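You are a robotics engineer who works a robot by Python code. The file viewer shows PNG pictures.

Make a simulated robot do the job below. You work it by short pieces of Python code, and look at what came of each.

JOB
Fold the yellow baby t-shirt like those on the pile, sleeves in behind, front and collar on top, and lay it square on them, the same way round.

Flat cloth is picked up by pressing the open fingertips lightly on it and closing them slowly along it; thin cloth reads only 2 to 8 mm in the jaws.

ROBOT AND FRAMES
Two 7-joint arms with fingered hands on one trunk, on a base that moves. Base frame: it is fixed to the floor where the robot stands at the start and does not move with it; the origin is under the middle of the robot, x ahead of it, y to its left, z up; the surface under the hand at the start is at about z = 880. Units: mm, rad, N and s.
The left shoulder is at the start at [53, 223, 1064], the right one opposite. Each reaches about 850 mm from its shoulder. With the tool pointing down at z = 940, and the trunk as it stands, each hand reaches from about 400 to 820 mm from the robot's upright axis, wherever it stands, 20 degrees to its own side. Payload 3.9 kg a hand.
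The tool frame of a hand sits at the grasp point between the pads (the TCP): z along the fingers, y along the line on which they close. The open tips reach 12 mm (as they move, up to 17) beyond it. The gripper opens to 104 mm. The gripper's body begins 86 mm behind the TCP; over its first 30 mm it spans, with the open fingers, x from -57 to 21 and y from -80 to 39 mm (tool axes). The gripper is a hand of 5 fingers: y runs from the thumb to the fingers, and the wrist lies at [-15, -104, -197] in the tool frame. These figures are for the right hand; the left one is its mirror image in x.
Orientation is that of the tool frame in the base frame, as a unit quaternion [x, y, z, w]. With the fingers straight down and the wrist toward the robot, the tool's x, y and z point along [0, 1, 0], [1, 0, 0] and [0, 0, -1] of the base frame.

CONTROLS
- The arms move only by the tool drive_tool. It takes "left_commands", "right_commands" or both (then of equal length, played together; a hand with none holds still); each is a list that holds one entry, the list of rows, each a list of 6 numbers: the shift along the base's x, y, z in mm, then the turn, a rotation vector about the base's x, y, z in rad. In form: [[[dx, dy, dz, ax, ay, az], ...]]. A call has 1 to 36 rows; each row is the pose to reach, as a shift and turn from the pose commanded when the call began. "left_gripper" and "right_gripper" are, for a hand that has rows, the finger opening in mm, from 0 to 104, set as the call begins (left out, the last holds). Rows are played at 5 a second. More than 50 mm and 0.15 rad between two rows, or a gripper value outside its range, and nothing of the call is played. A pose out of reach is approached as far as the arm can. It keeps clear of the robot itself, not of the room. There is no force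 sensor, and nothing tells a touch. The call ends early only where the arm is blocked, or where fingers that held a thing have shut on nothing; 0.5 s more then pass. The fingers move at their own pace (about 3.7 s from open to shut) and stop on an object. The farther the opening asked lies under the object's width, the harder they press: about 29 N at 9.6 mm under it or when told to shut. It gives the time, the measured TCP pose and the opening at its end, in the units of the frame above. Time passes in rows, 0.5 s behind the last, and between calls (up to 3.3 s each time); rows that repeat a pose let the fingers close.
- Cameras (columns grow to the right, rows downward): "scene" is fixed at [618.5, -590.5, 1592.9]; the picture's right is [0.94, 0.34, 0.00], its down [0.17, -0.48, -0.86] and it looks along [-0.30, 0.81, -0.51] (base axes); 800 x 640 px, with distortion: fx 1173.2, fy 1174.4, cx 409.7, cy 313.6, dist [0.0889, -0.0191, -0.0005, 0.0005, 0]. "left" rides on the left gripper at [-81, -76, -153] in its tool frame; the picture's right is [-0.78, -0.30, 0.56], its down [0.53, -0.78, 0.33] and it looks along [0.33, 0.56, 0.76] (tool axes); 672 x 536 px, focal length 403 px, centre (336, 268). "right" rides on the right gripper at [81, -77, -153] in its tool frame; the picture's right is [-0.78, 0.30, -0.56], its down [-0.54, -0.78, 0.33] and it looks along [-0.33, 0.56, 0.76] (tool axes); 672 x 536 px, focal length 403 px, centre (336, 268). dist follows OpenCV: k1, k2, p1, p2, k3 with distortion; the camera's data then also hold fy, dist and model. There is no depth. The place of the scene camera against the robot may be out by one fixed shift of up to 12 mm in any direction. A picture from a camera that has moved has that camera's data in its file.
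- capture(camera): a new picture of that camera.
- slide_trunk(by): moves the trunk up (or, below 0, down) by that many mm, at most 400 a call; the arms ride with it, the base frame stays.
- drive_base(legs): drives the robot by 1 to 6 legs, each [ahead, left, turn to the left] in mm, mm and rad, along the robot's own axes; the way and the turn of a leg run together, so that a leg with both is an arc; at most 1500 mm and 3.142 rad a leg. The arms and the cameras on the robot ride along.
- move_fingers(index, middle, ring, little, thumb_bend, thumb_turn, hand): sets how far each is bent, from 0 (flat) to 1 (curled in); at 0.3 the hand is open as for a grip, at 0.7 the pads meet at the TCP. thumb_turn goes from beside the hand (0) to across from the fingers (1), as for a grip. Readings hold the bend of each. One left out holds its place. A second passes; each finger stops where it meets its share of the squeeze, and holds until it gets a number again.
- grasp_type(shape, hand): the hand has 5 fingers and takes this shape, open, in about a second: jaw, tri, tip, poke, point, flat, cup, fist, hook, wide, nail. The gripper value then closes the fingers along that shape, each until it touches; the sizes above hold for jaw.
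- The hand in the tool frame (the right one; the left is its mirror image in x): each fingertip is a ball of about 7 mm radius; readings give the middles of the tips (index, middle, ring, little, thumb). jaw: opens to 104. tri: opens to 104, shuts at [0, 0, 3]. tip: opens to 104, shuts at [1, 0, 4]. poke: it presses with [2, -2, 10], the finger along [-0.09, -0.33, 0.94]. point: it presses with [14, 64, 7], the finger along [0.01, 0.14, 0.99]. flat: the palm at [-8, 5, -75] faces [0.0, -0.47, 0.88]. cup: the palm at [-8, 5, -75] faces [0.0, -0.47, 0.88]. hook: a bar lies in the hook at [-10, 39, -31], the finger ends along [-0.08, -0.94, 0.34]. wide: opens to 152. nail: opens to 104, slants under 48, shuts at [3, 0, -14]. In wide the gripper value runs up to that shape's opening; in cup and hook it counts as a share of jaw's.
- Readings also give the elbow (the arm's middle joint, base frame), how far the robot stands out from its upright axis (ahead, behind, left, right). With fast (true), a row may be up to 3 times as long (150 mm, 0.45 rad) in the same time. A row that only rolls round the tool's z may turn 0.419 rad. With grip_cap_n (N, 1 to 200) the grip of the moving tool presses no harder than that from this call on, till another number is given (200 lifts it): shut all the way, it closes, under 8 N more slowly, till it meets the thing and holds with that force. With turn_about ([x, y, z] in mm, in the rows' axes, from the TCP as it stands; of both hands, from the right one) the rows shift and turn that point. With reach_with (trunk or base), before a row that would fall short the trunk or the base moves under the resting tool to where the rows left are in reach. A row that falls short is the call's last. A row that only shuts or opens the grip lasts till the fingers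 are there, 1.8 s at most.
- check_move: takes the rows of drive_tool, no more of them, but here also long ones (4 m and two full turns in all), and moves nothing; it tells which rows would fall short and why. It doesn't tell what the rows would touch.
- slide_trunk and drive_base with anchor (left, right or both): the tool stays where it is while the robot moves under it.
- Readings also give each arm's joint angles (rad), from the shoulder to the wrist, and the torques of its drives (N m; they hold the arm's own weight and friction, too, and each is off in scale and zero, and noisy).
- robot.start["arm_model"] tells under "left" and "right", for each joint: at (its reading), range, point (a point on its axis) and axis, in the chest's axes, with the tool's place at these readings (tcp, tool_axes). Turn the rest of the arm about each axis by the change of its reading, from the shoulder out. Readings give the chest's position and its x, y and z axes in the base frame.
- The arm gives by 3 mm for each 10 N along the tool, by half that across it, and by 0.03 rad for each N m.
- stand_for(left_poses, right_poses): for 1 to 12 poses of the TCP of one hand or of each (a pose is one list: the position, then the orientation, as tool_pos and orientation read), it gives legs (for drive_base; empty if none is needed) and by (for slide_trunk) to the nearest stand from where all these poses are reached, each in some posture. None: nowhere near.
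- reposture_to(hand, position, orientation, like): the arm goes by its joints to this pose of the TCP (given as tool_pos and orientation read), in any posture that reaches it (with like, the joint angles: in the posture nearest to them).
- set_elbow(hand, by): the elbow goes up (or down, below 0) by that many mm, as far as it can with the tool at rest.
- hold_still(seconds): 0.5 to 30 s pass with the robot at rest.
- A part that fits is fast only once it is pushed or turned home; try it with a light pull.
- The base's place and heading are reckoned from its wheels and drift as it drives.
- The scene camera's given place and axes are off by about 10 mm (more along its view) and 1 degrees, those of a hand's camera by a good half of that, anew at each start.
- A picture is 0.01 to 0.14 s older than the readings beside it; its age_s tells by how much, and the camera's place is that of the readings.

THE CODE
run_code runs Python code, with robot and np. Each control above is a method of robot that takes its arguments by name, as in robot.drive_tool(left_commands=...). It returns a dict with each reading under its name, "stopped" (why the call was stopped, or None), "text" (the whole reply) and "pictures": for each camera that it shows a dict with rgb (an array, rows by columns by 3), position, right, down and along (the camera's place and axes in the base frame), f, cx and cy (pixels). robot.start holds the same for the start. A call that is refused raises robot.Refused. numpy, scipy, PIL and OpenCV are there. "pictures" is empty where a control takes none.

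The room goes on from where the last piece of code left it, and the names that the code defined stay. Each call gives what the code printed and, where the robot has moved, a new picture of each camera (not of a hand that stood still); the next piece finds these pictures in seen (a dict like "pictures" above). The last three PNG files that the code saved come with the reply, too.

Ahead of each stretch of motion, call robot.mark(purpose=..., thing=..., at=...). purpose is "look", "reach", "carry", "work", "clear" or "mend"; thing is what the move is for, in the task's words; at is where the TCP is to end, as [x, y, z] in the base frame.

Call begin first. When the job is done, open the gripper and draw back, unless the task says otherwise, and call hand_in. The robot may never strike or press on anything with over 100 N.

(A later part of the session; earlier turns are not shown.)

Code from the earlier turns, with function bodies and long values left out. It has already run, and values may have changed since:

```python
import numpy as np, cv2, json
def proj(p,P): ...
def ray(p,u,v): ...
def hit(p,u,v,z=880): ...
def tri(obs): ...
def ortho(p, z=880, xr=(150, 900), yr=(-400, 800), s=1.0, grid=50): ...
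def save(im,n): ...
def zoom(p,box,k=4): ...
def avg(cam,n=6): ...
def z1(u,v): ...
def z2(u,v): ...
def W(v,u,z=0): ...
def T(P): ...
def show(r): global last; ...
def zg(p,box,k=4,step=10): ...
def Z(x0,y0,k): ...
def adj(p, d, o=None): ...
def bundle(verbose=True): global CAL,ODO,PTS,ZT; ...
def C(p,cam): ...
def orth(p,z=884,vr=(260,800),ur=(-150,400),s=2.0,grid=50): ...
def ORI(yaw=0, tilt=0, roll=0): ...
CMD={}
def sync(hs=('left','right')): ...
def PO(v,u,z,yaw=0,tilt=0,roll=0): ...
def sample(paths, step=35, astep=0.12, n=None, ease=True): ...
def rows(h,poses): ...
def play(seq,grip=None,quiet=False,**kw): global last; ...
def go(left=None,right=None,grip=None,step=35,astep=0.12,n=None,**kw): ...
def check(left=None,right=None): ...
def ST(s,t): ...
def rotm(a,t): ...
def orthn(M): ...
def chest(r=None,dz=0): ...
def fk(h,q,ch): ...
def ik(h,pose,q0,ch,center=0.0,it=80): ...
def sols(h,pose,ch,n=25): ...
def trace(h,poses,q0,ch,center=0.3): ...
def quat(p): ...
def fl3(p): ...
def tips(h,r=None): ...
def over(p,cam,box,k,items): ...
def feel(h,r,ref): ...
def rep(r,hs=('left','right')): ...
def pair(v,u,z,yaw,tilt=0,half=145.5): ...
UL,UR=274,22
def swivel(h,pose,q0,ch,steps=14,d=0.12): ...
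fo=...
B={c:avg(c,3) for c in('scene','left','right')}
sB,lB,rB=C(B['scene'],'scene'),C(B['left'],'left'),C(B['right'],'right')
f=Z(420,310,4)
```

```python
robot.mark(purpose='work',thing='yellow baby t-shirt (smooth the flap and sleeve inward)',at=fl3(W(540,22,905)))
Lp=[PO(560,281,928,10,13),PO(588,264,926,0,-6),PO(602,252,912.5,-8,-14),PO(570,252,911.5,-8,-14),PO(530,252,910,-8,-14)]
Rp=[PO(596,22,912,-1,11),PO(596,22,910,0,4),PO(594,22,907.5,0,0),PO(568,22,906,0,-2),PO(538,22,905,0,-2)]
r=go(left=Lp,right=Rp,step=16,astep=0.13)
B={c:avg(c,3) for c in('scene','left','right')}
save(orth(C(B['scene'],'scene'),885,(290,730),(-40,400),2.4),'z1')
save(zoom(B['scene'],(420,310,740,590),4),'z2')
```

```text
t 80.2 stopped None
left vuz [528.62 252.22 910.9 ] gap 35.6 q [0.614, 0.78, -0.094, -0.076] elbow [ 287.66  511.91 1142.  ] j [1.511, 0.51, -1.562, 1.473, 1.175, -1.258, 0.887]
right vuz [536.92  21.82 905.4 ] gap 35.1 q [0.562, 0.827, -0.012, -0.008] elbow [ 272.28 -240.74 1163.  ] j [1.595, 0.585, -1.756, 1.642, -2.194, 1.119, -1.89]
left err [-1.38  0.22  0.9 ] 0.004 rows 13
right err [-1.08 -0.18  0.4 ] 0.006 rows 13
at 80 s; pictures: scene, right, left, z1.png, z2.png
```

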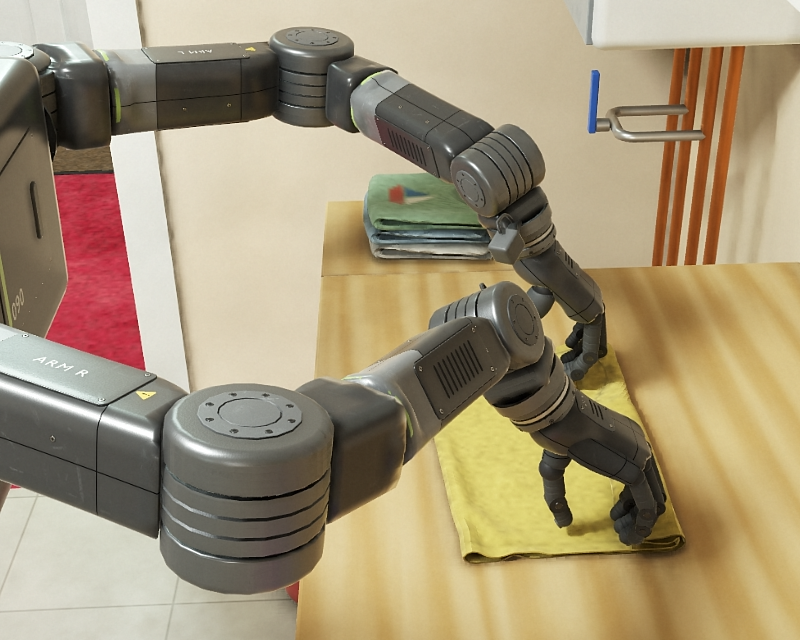

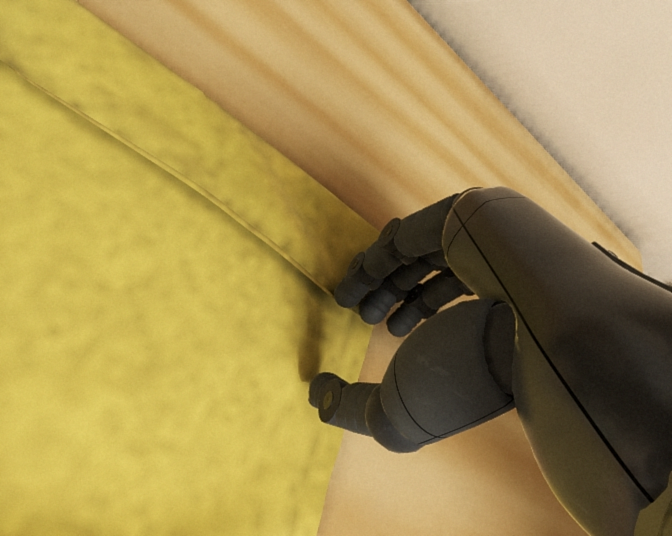

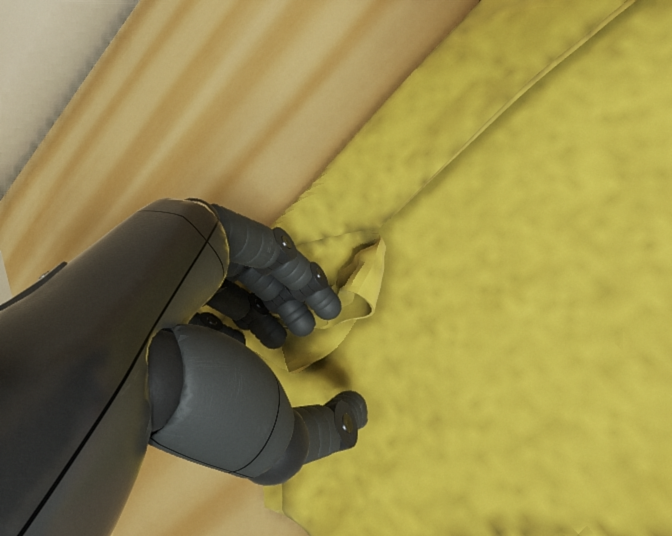

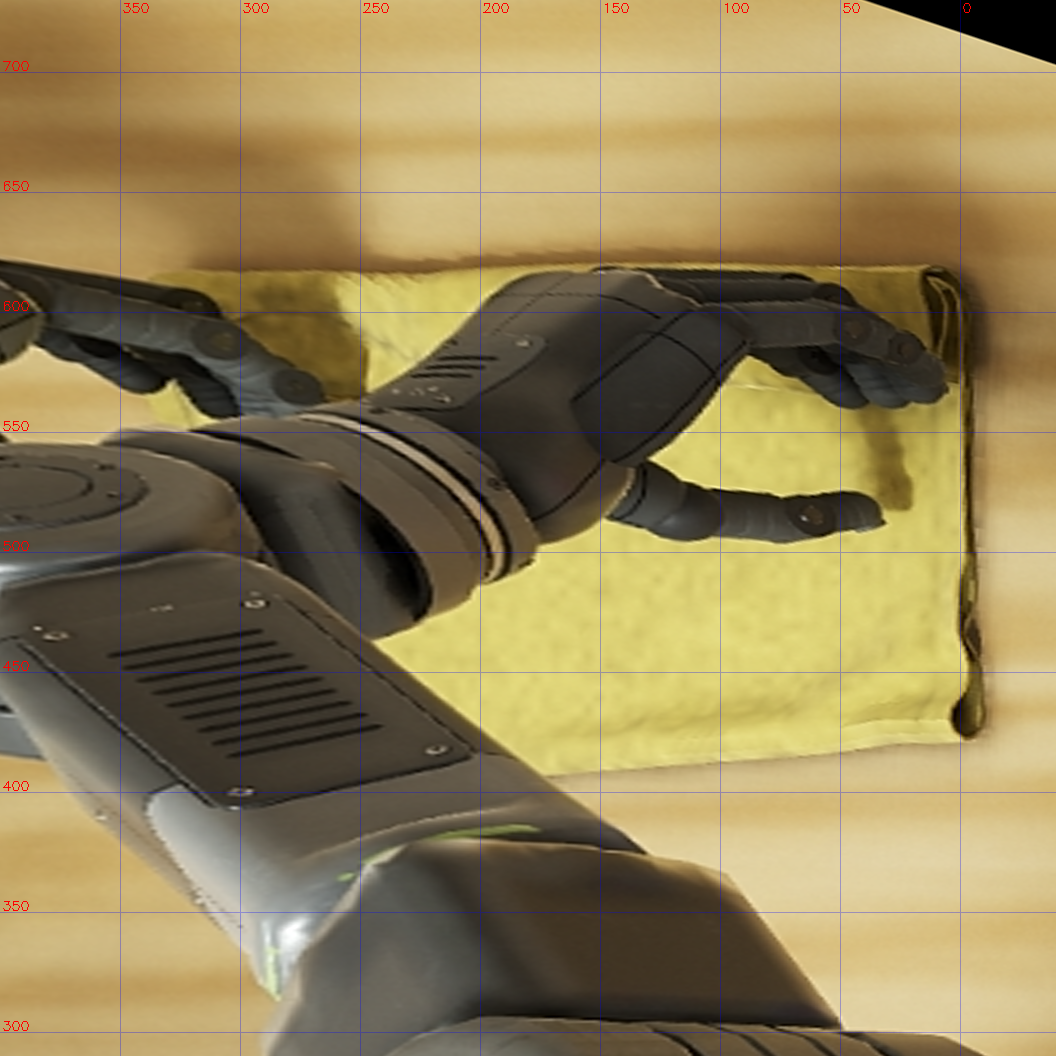

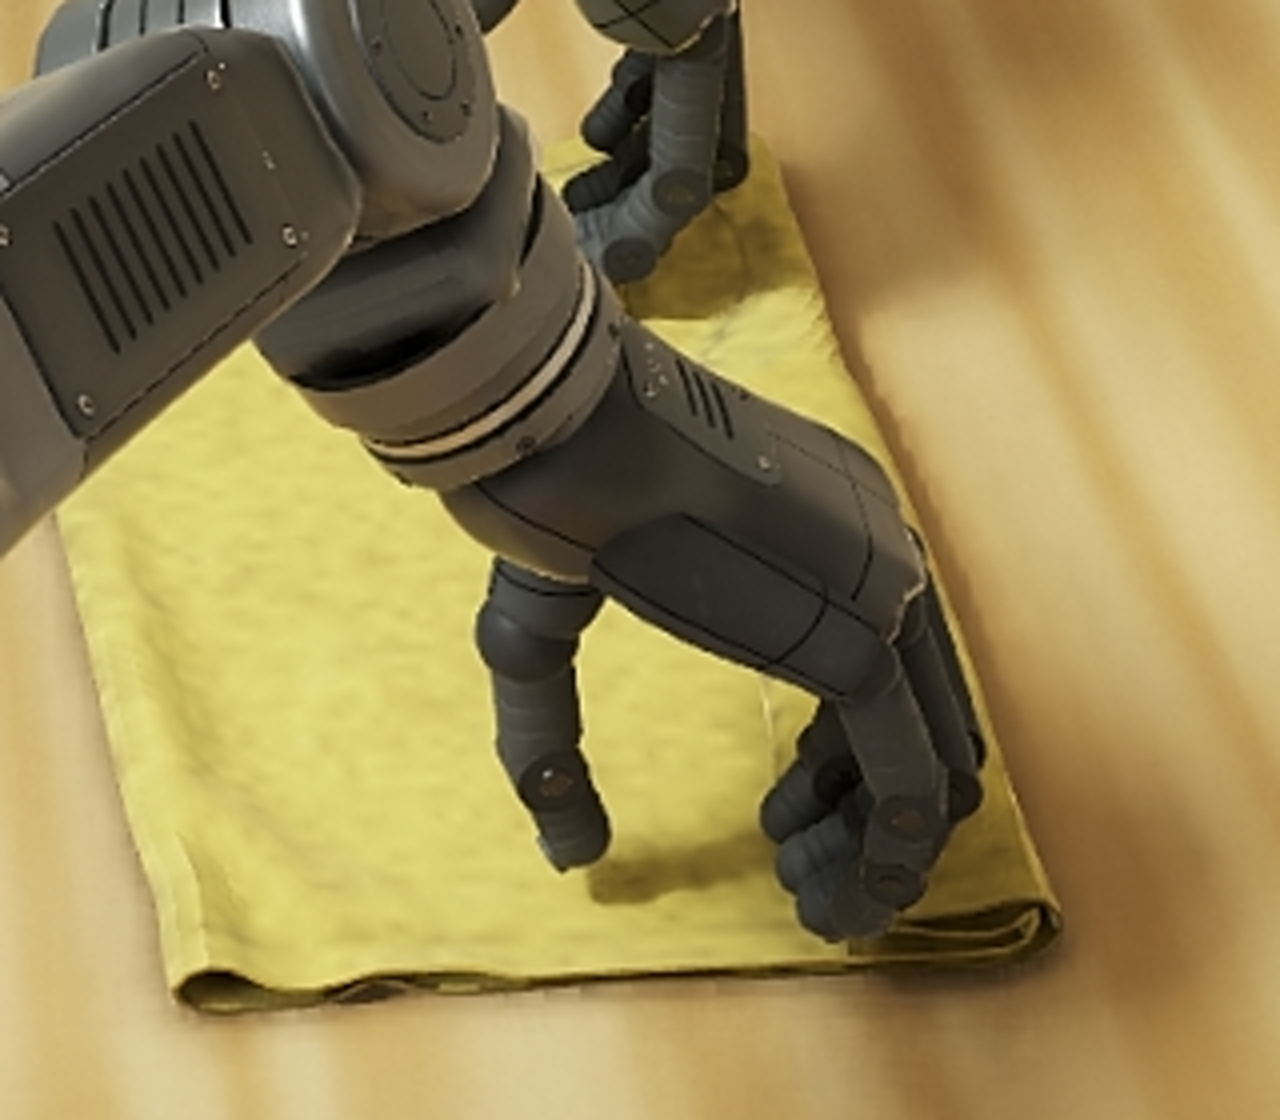

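```python
show(last)
print({h:T(CMD[h][0]) for h in CMD}); print(T(tips('left')))
B={c:avg(c,3) for c in('scene','left','right')}
save(zoom(B['left'],(220,180,480,536),3),'z1')
save(orth(C(B['left'],'left'),888,(400,660),(100,400),3),'z2')
```

```text
t 80.2 stopped None
left vuz [528.62 252.22 910.9 ] gap 35.6 q [0.614, 0.78, -0.094, -0.076] elbow [ 287.66  511.91 1142.  ] j [1.511, 0.51, -1.562, 1.473, 1.175, -1.258, 0.887]
right vuz [536.92  21.82 905.4 ] gap 35.1 q [0.562, 0.827, -0.012, -0.008] elbow [ 272.28 -240.74 1163.  ] j [1.595, 0.585, -1.756, 1.642, -2.194, 1.119, -1.89]
{'left': array([530., 252., 910.]), 'right': array([538.,  22., 905.])}
[[549.67 243.88 902.04]
 [552.27 260.18 901.51]
 [556.66 275.81 904.33]
 [562.35 290.11 916.47]
 [504.37 255.78 913.87]]
at 80 s; pictures: z1.png, z2.png
```

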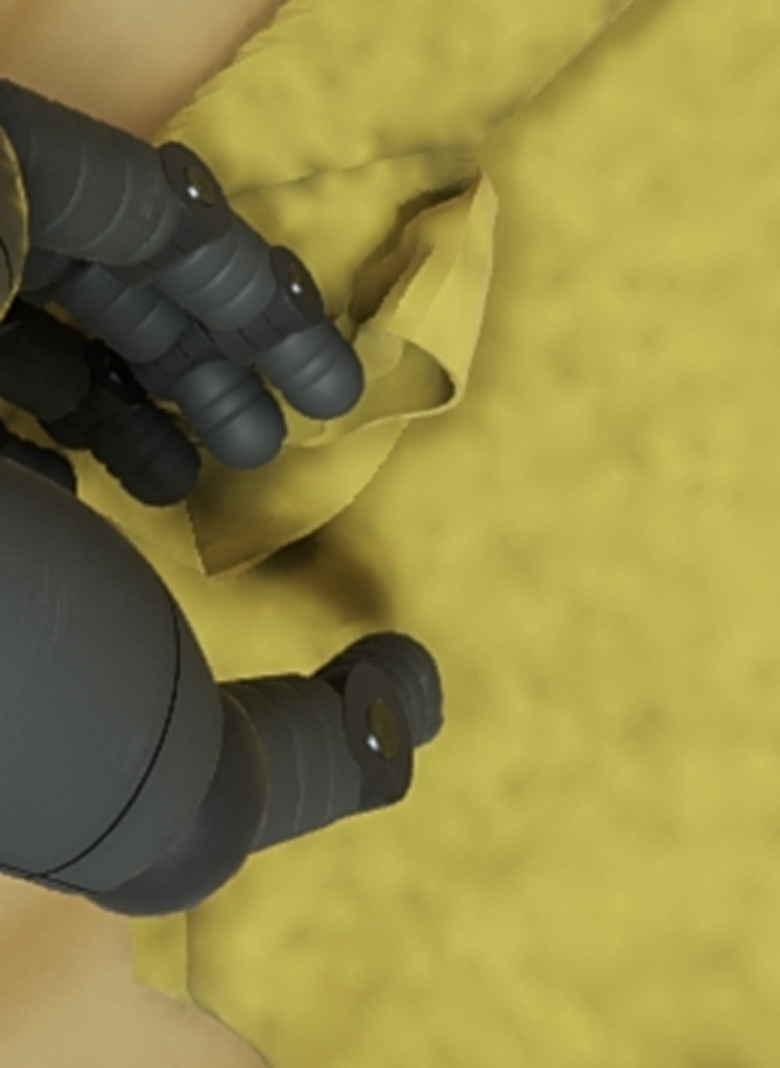

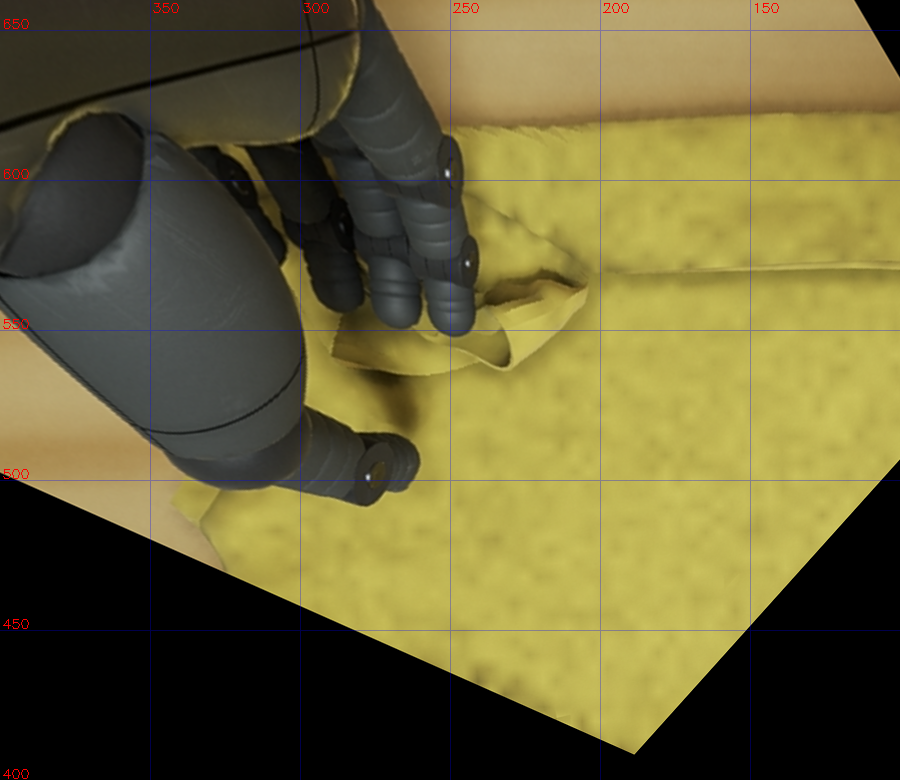

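```python
robot.mark(purpose='work',thing='yellow baby t-shirt (smooth the sleeve inward)',at=fl3(W(455,250,908)))
Lp=[PO(500,251,908.5,-8,-14),PO(458,249,907.5,-8,-14),PO(420,248,928,3,-8),PO(372,246,935,16,0)]
Rp=[PO(522,22,915,0,-2),PO(495,22,926,0,-1),PO(465,22,928,0,0),PO(444,21,922,0,0)]
r=go(left=Lp,right=Rp,step=20,astep=0.13,grip={'right':28})
REF=r
B={c:avg(c,3) for c in('scene','left','right')}
save(orth(C(B['scene'],'scene'),885,(290,730),(-40,400),2.4),'z1')
save(orth(C(B['left'],'left'),886,(290,730),(-40,400),2.4),'z2')
save(orth(C(B['right'],'right'),886,(290,730),(-40,400),2.4),'z3')
```

```text
t 82.8 stopped None
left vuz [370.55 245.81 935.9 ] gap 35.6 q [0.441, 0.898, 0.0, -0.001] elbow [ 277.23  534.37 1144.  ] j [1.517, 0.585, -1.625, 2.25, 0.836, -1.773, 1.904]
right vuz [442.68  21.12 922.6 ] gap 28.6 q [0.563, 0.827, 0.0, -0.001] elbow [ 246.72 -277.92 1173.  ] j [1.634, 0.721, -1.778, 2.054, -2.3, 1.286, -1.649]
left err [-1.45 -0.19  0.9 ] 0.002 rows 10
right err [-1.32  0.12  0.6 ] 0.004 rows 10
at 83 s; pictures: scene, right, left, z1.png, z2.png, z3.png
```

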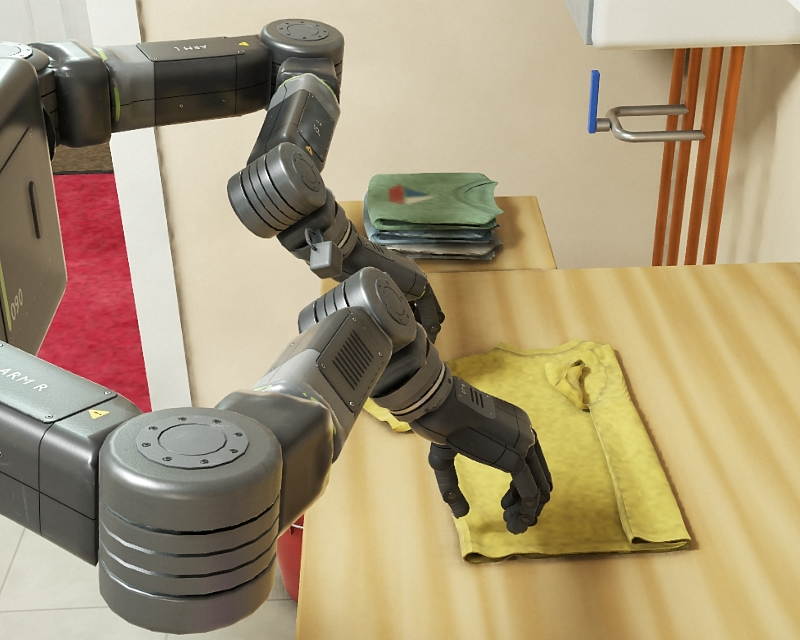

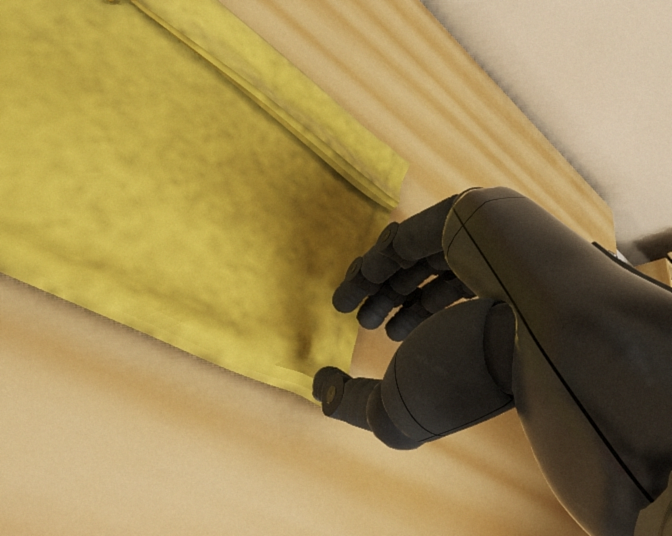

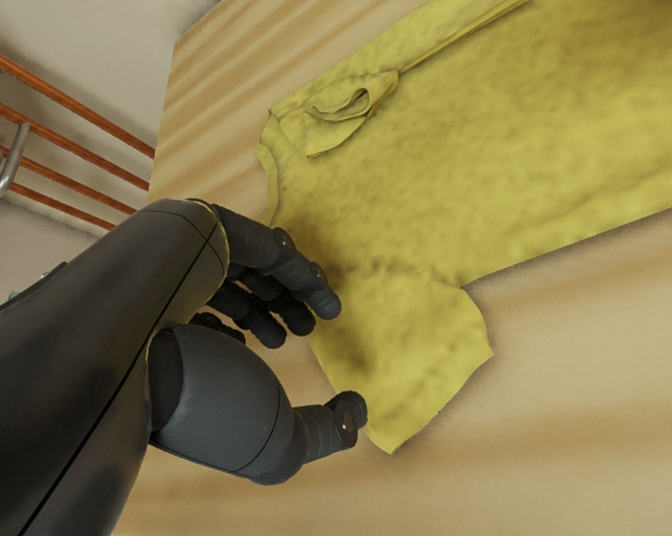

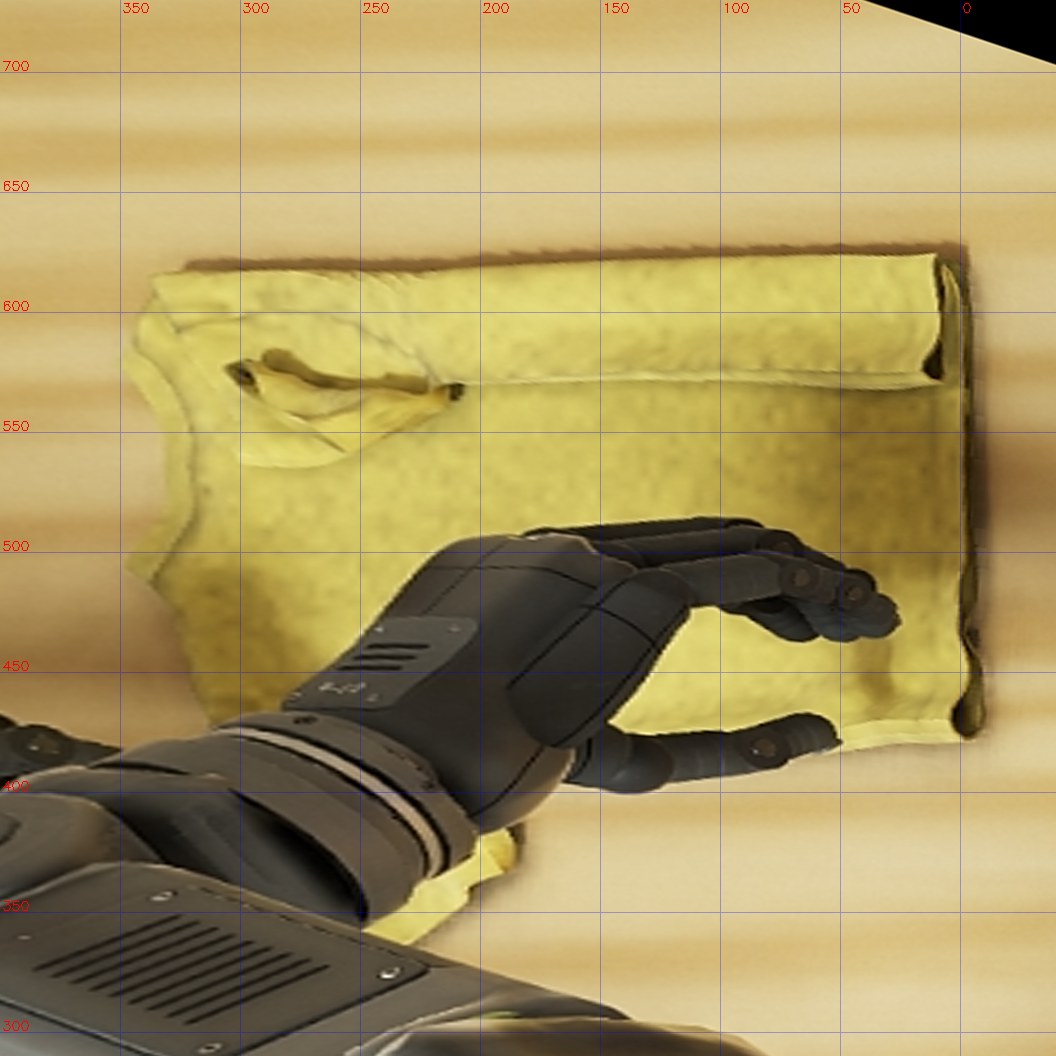

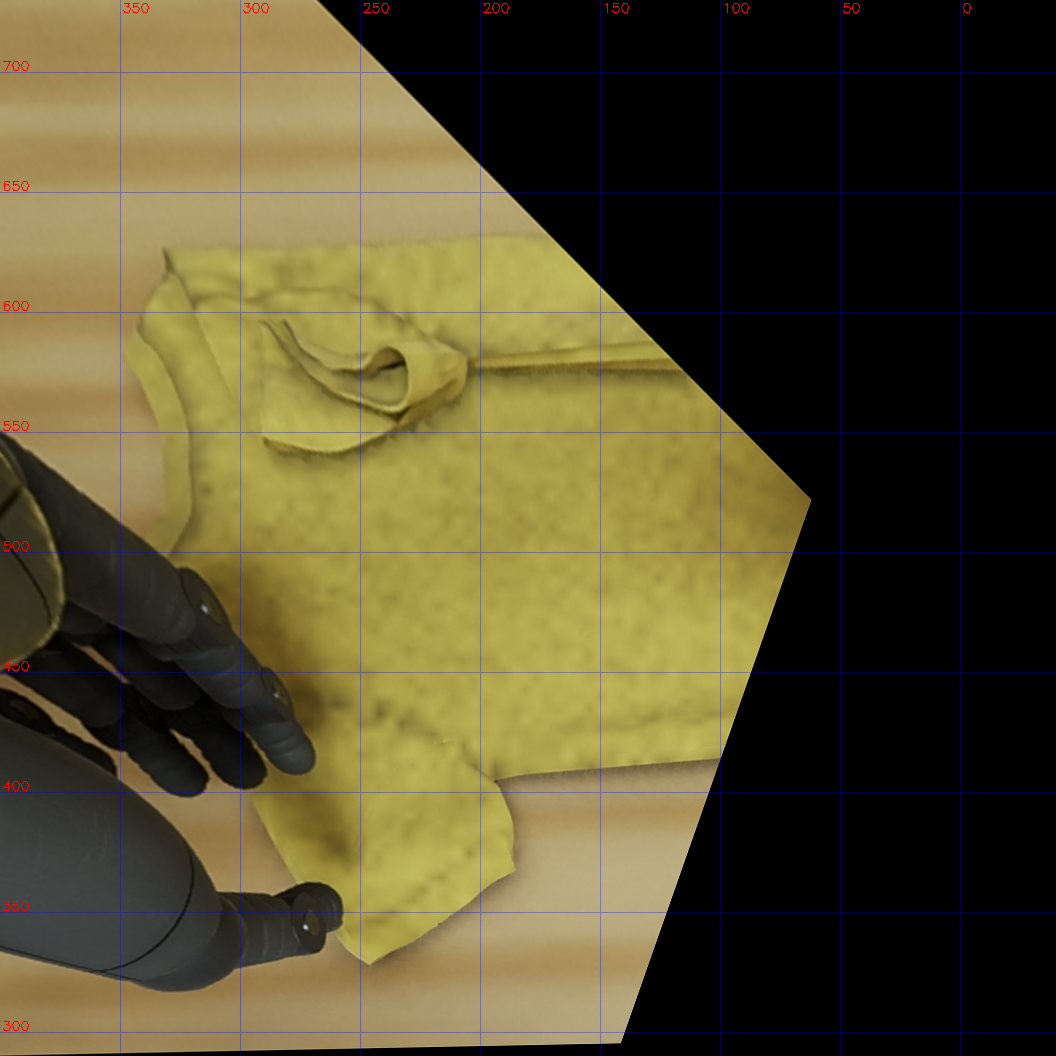

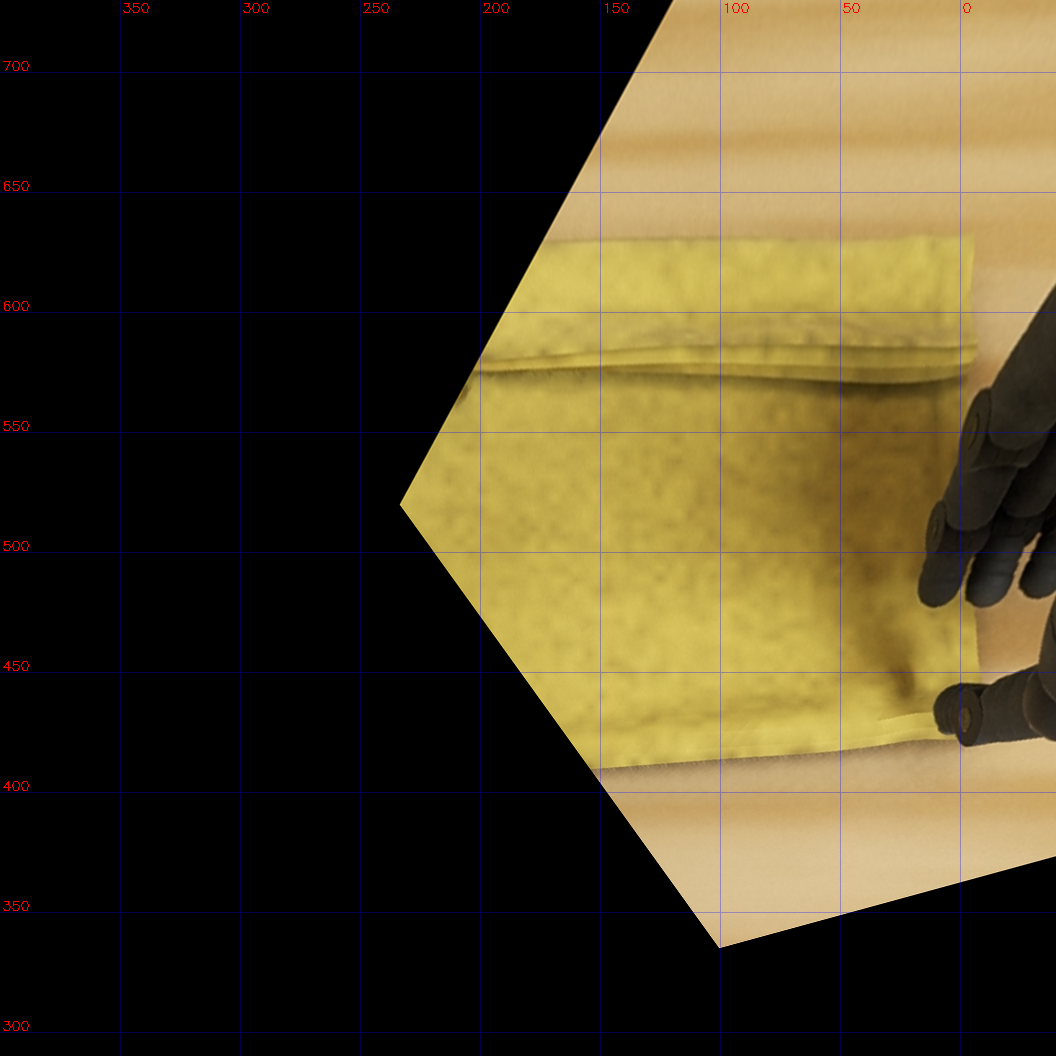

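```python
B={c:avg(c,5) for c in('scene','left')}
save(zoom(B['scene'],(500,330,640,430),9),'z1');save(zoom(B['left'],(250,40,430,180),7),'z2')
```

```text
at 83 s; pictures: z1.png, z2.png
```

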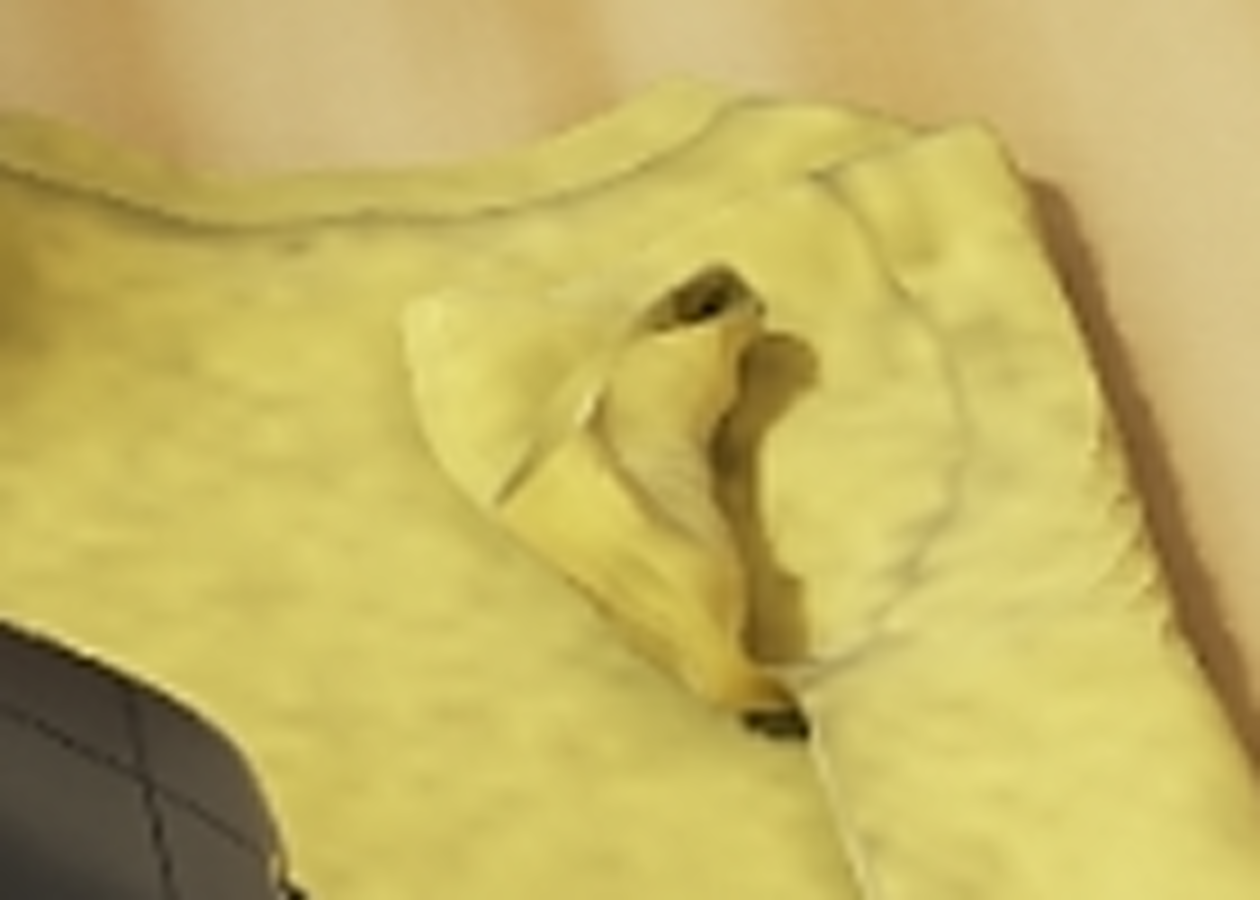

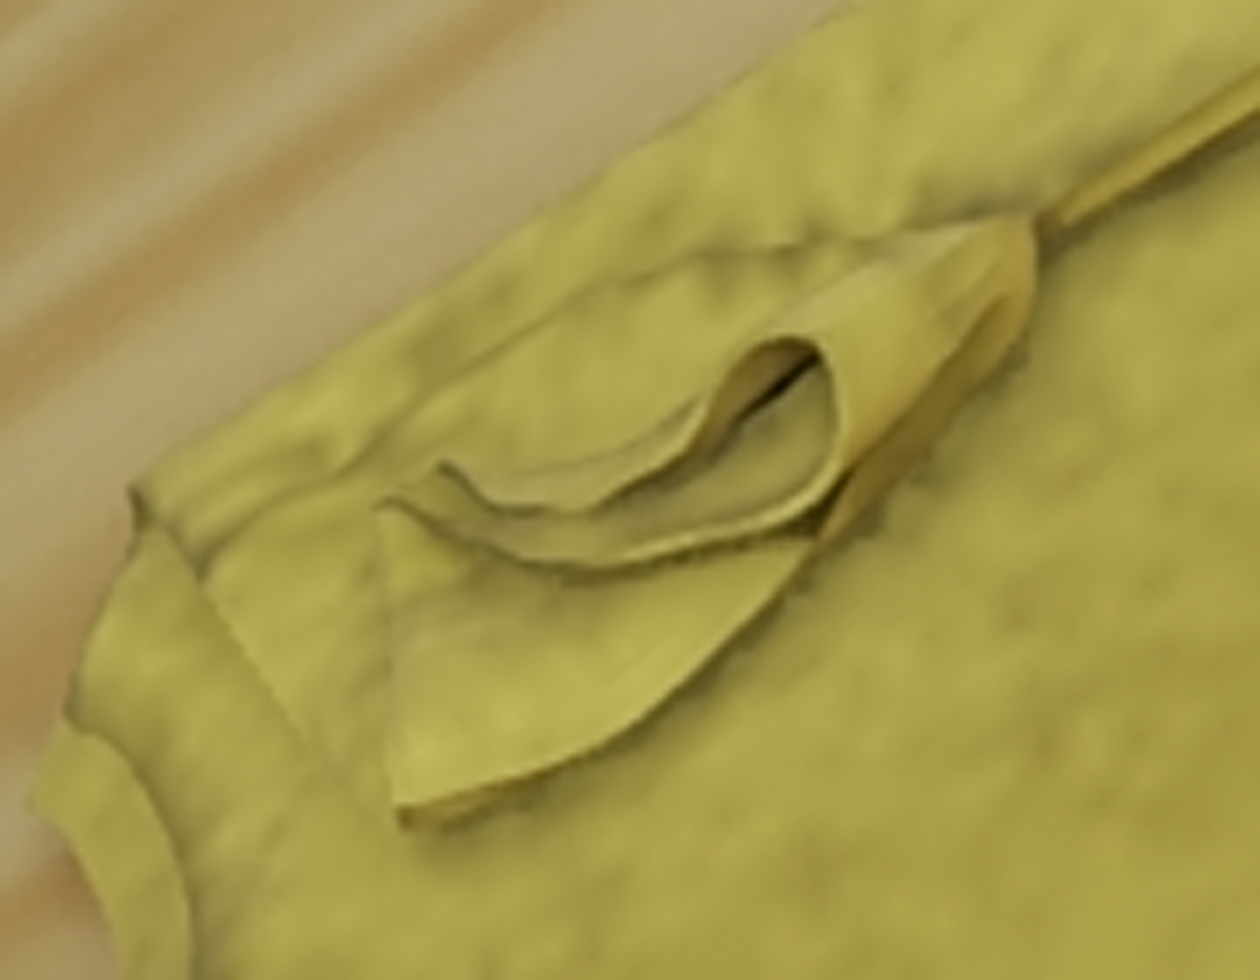

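```python
sB,lB=C(B['scene'],'scene'),C(B['left'],'left')
fs=Z(500,330,9);fl=Z(250,40,7)
for n,a,b in(('top corner near',(715,268),(378,503)),('top corner far',(762,312),(440,465)),('apex top',(408,308),(402,812)),('low corner',(600,405),(830,470)),('low corner2',(700,335),(800,340)),('pit',(800,690),(1040,225)),('cross',(497,503),(815,545)),('shoulder',(985,125),(135,487)),('collar',(675,80),(28,800))):
    X,e=tri([(sB,*fs(*a)),(lB,*fl(*b))]);print(n,T(X),e)
# epipolar help: points of the cuff edge seen by the left camera, at several heights
for b in((600,570),(580,510),(830,470),(800,340)):
    print(b,[(z,T(hit(lB,*fl(*b),z))[:2].round(),(np.array(proj(sB,hit(lB,*fl(*b),z)))-[500,330]+.5).__mul__(9).round()) for z in(895,905,915)])
```

```text
top corner near [570.3  276.98 904.63] [array([ 0.2, -0.6]), array([0.7, 0.5])]
top corner far [574.9  270.89 901.68] [array([ 0.1, -0.2]), array([0.3, 0.2])]
apex top [534.44 281.45 897.1 ] [array([ 0.1, -0.2]), array([0.3, 0.2])]
low corner [544.44 227.18 910.16] [array([-3.5,  6.7]), array([-9.2, -7.5])]
low corner2 [554.9  226.06 918.32] [array([-3.9,  8.1]), array([-11.1,  -8.8])]
pit [567.51 201.91 895.31] [array([-0.1,  0.1]), array([-0.1, -0.1])]
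cross [536.01 228.34 902.85] [array([-0.7,  1.3]), array([-1.8, -1.5])]
shoulder [611.88 322.4  894.5 ] [array([ 0.1, -0.5]), array([0.6, 0.3])]
collar [577.8  345.77 888.2 ] [array([ 0.2, -0.6]), array([0.8, 0.4])]
(600, 570) [(895, array([555., 256.]), array([616., 434.])), (905, array([543., 250.]), array([527., 394.])), (915, array([531., 244.]), array([436., 353.]))]
(580, 510) [(895, array([565., 258.]), array([698., 422.])), (905, array([553., 252.]), array([605., 383.])), (915, array([540., 246.]), array([511., 343.]))]
(830, 470) [(895, array([551., 228.]), array([621., 569.])), (905, array([540., 224.]), array([530., 522.])), (915, array([528., 219.]), array([437., 475.]))]
(800, 340) [(895, array([571., 229.]), array([790., 556.])), (905, array([558., 225.]), array([691., 510.])), (915, array([546., 220.]), array([590., 463.]))]
at 83 s; pictures: none, as the robot has not moved
```

```python
robot.mark(purpose='mend',thing='yellow baby t-shirt (far sleeve, doubled back)',at=fl3(W(563,250,904)))
r=go(left=[PO(470,248,940,8,0),PO(552,250,930,0,0),PO(563,250,904,0,0)],step=32,quiet=True)
B0={c:avg(c,2) for c in('left',)}
r=play({'left':[PO(563-i*0.6,250,904,0,0) for i in range(1,7)]},grip={'left':0})
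B={c:avg(c,3) for c in('scene','left')}
save(np.hstack([zoom(B0['left'],(230,200,470,480),3),zoom(B['left'],(230,200,470,480),3)]),'z1');save(zoom(B['scene'],(500,310,660,430),7),'z2')
```

```text
t 88.2 stopped None
left vuz [558.09 249.75 905.1 ] gap 0.0 q [0.561, 0.828, 0.0, 0.002] elbow [ 285.43  517.11 1135.  ] j [1.491, 0.527, -1.618, 1.564, 0.86, -1.175, 1.211]
right vuz [442.75  21.3  922.8 ] gap 28.6 q [0.563, 0.827, 0.0, -0.001] elbow [ 246.72 -277.92 1173.  ] j [1.635, 0.721, -1.778, 2.056, -2.3, 1.288, -1.649]
left err [-1.31 -0.25  1.1 ] 0.004 rows 6
at 88 s; pictures: scene, left, z1.png, z2.png
```

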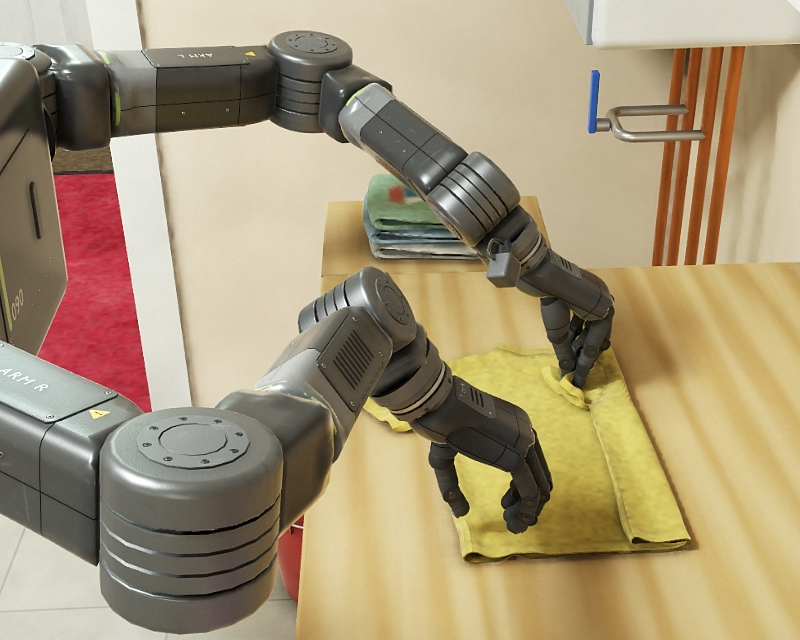

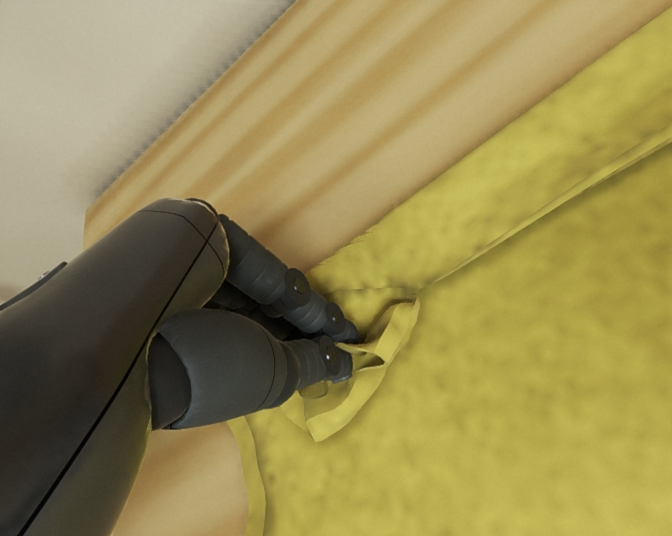

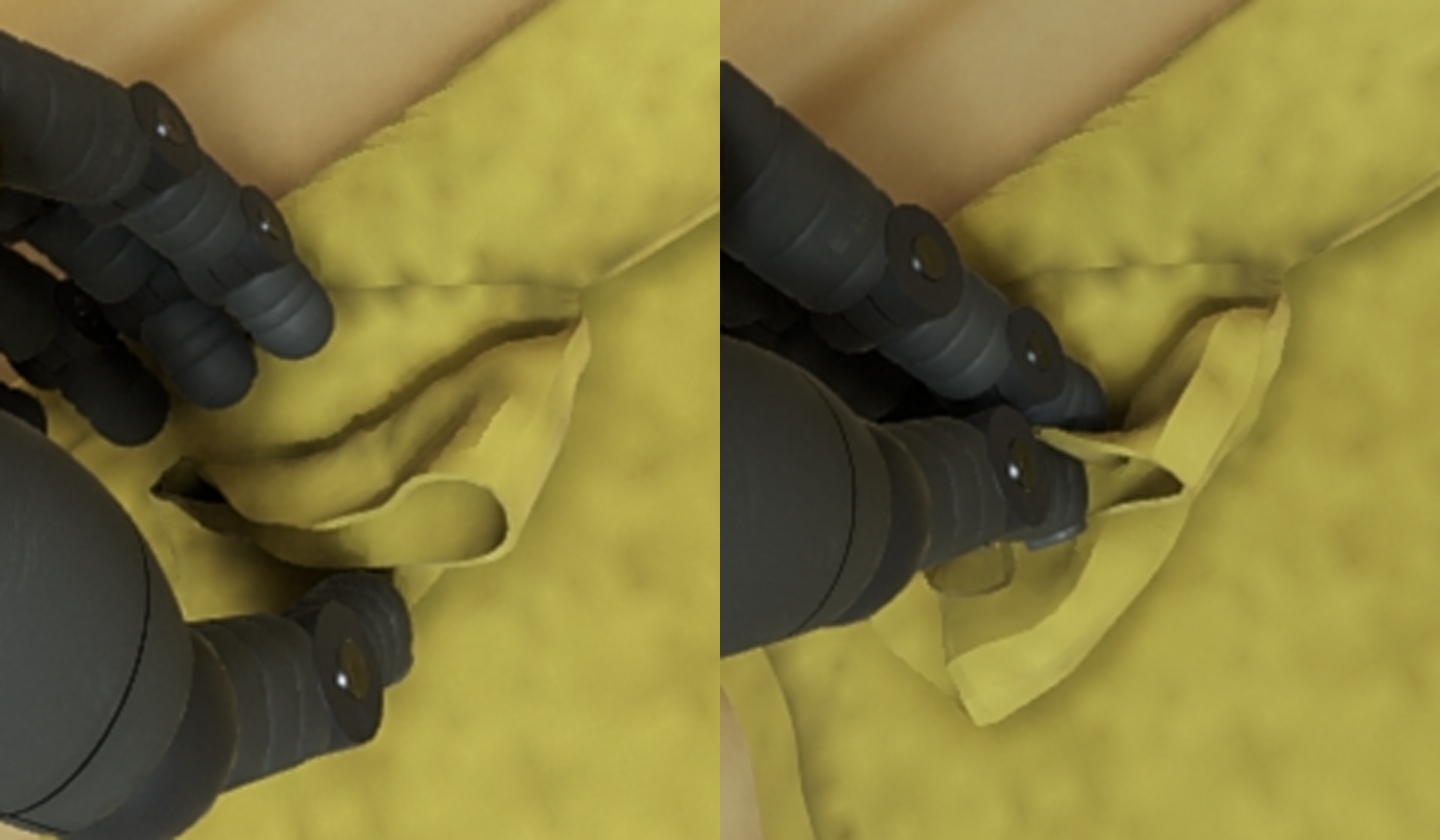

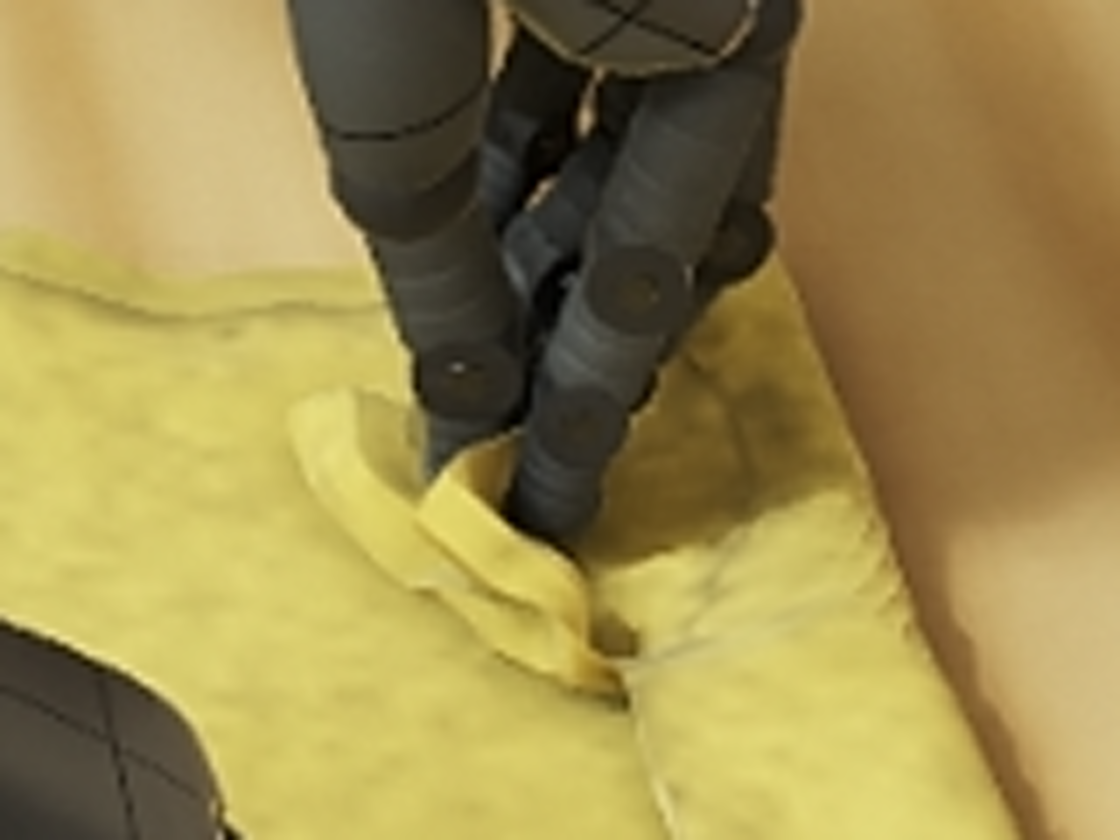

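```python
robot.mark(purpose='mend',thing='yellow baby t-shirt (draw the far sleeve flat)',at=fl3(W(508,234,907)))
r=go(left=[PO(550,247,917,3,6),PO(528,240,918,10,18),PO(508,234,907,16,27)],step=14,astep=0.11)
B={c:avg(c,3) for c in('scene','left')}
save(zoom(B['left'],(230,160,530,480),3),'z1');save(zoom(B['scene'],(470,310,660,450),6),'z2')
```

```text
t 90.2 stopped None
left vuz [506.78 233.57 907.4 ] gap 0.0 q [0.429, 0.872, 0.211, 0.106] elbow [ 291.23  491.12 1103.  ] j [1.4, 0.442, -1.78, 1.904, 0.202, -1.676, 1.868]
right vuz [442.68  21.12 922.5 ] gap 28.6 q [0.563, 0.827, 0.0, -0.001] elbow [ 247.09 -276.99 1173.  ] j [1.637, 0.721, -1.778, 2.056, -2.299, 1.288, -1.649]
left err [-1.22 -0.43  0.4 ] 0.007 rows 7
at 90 s; pictures: scene, left, z1.png, z2.png
```

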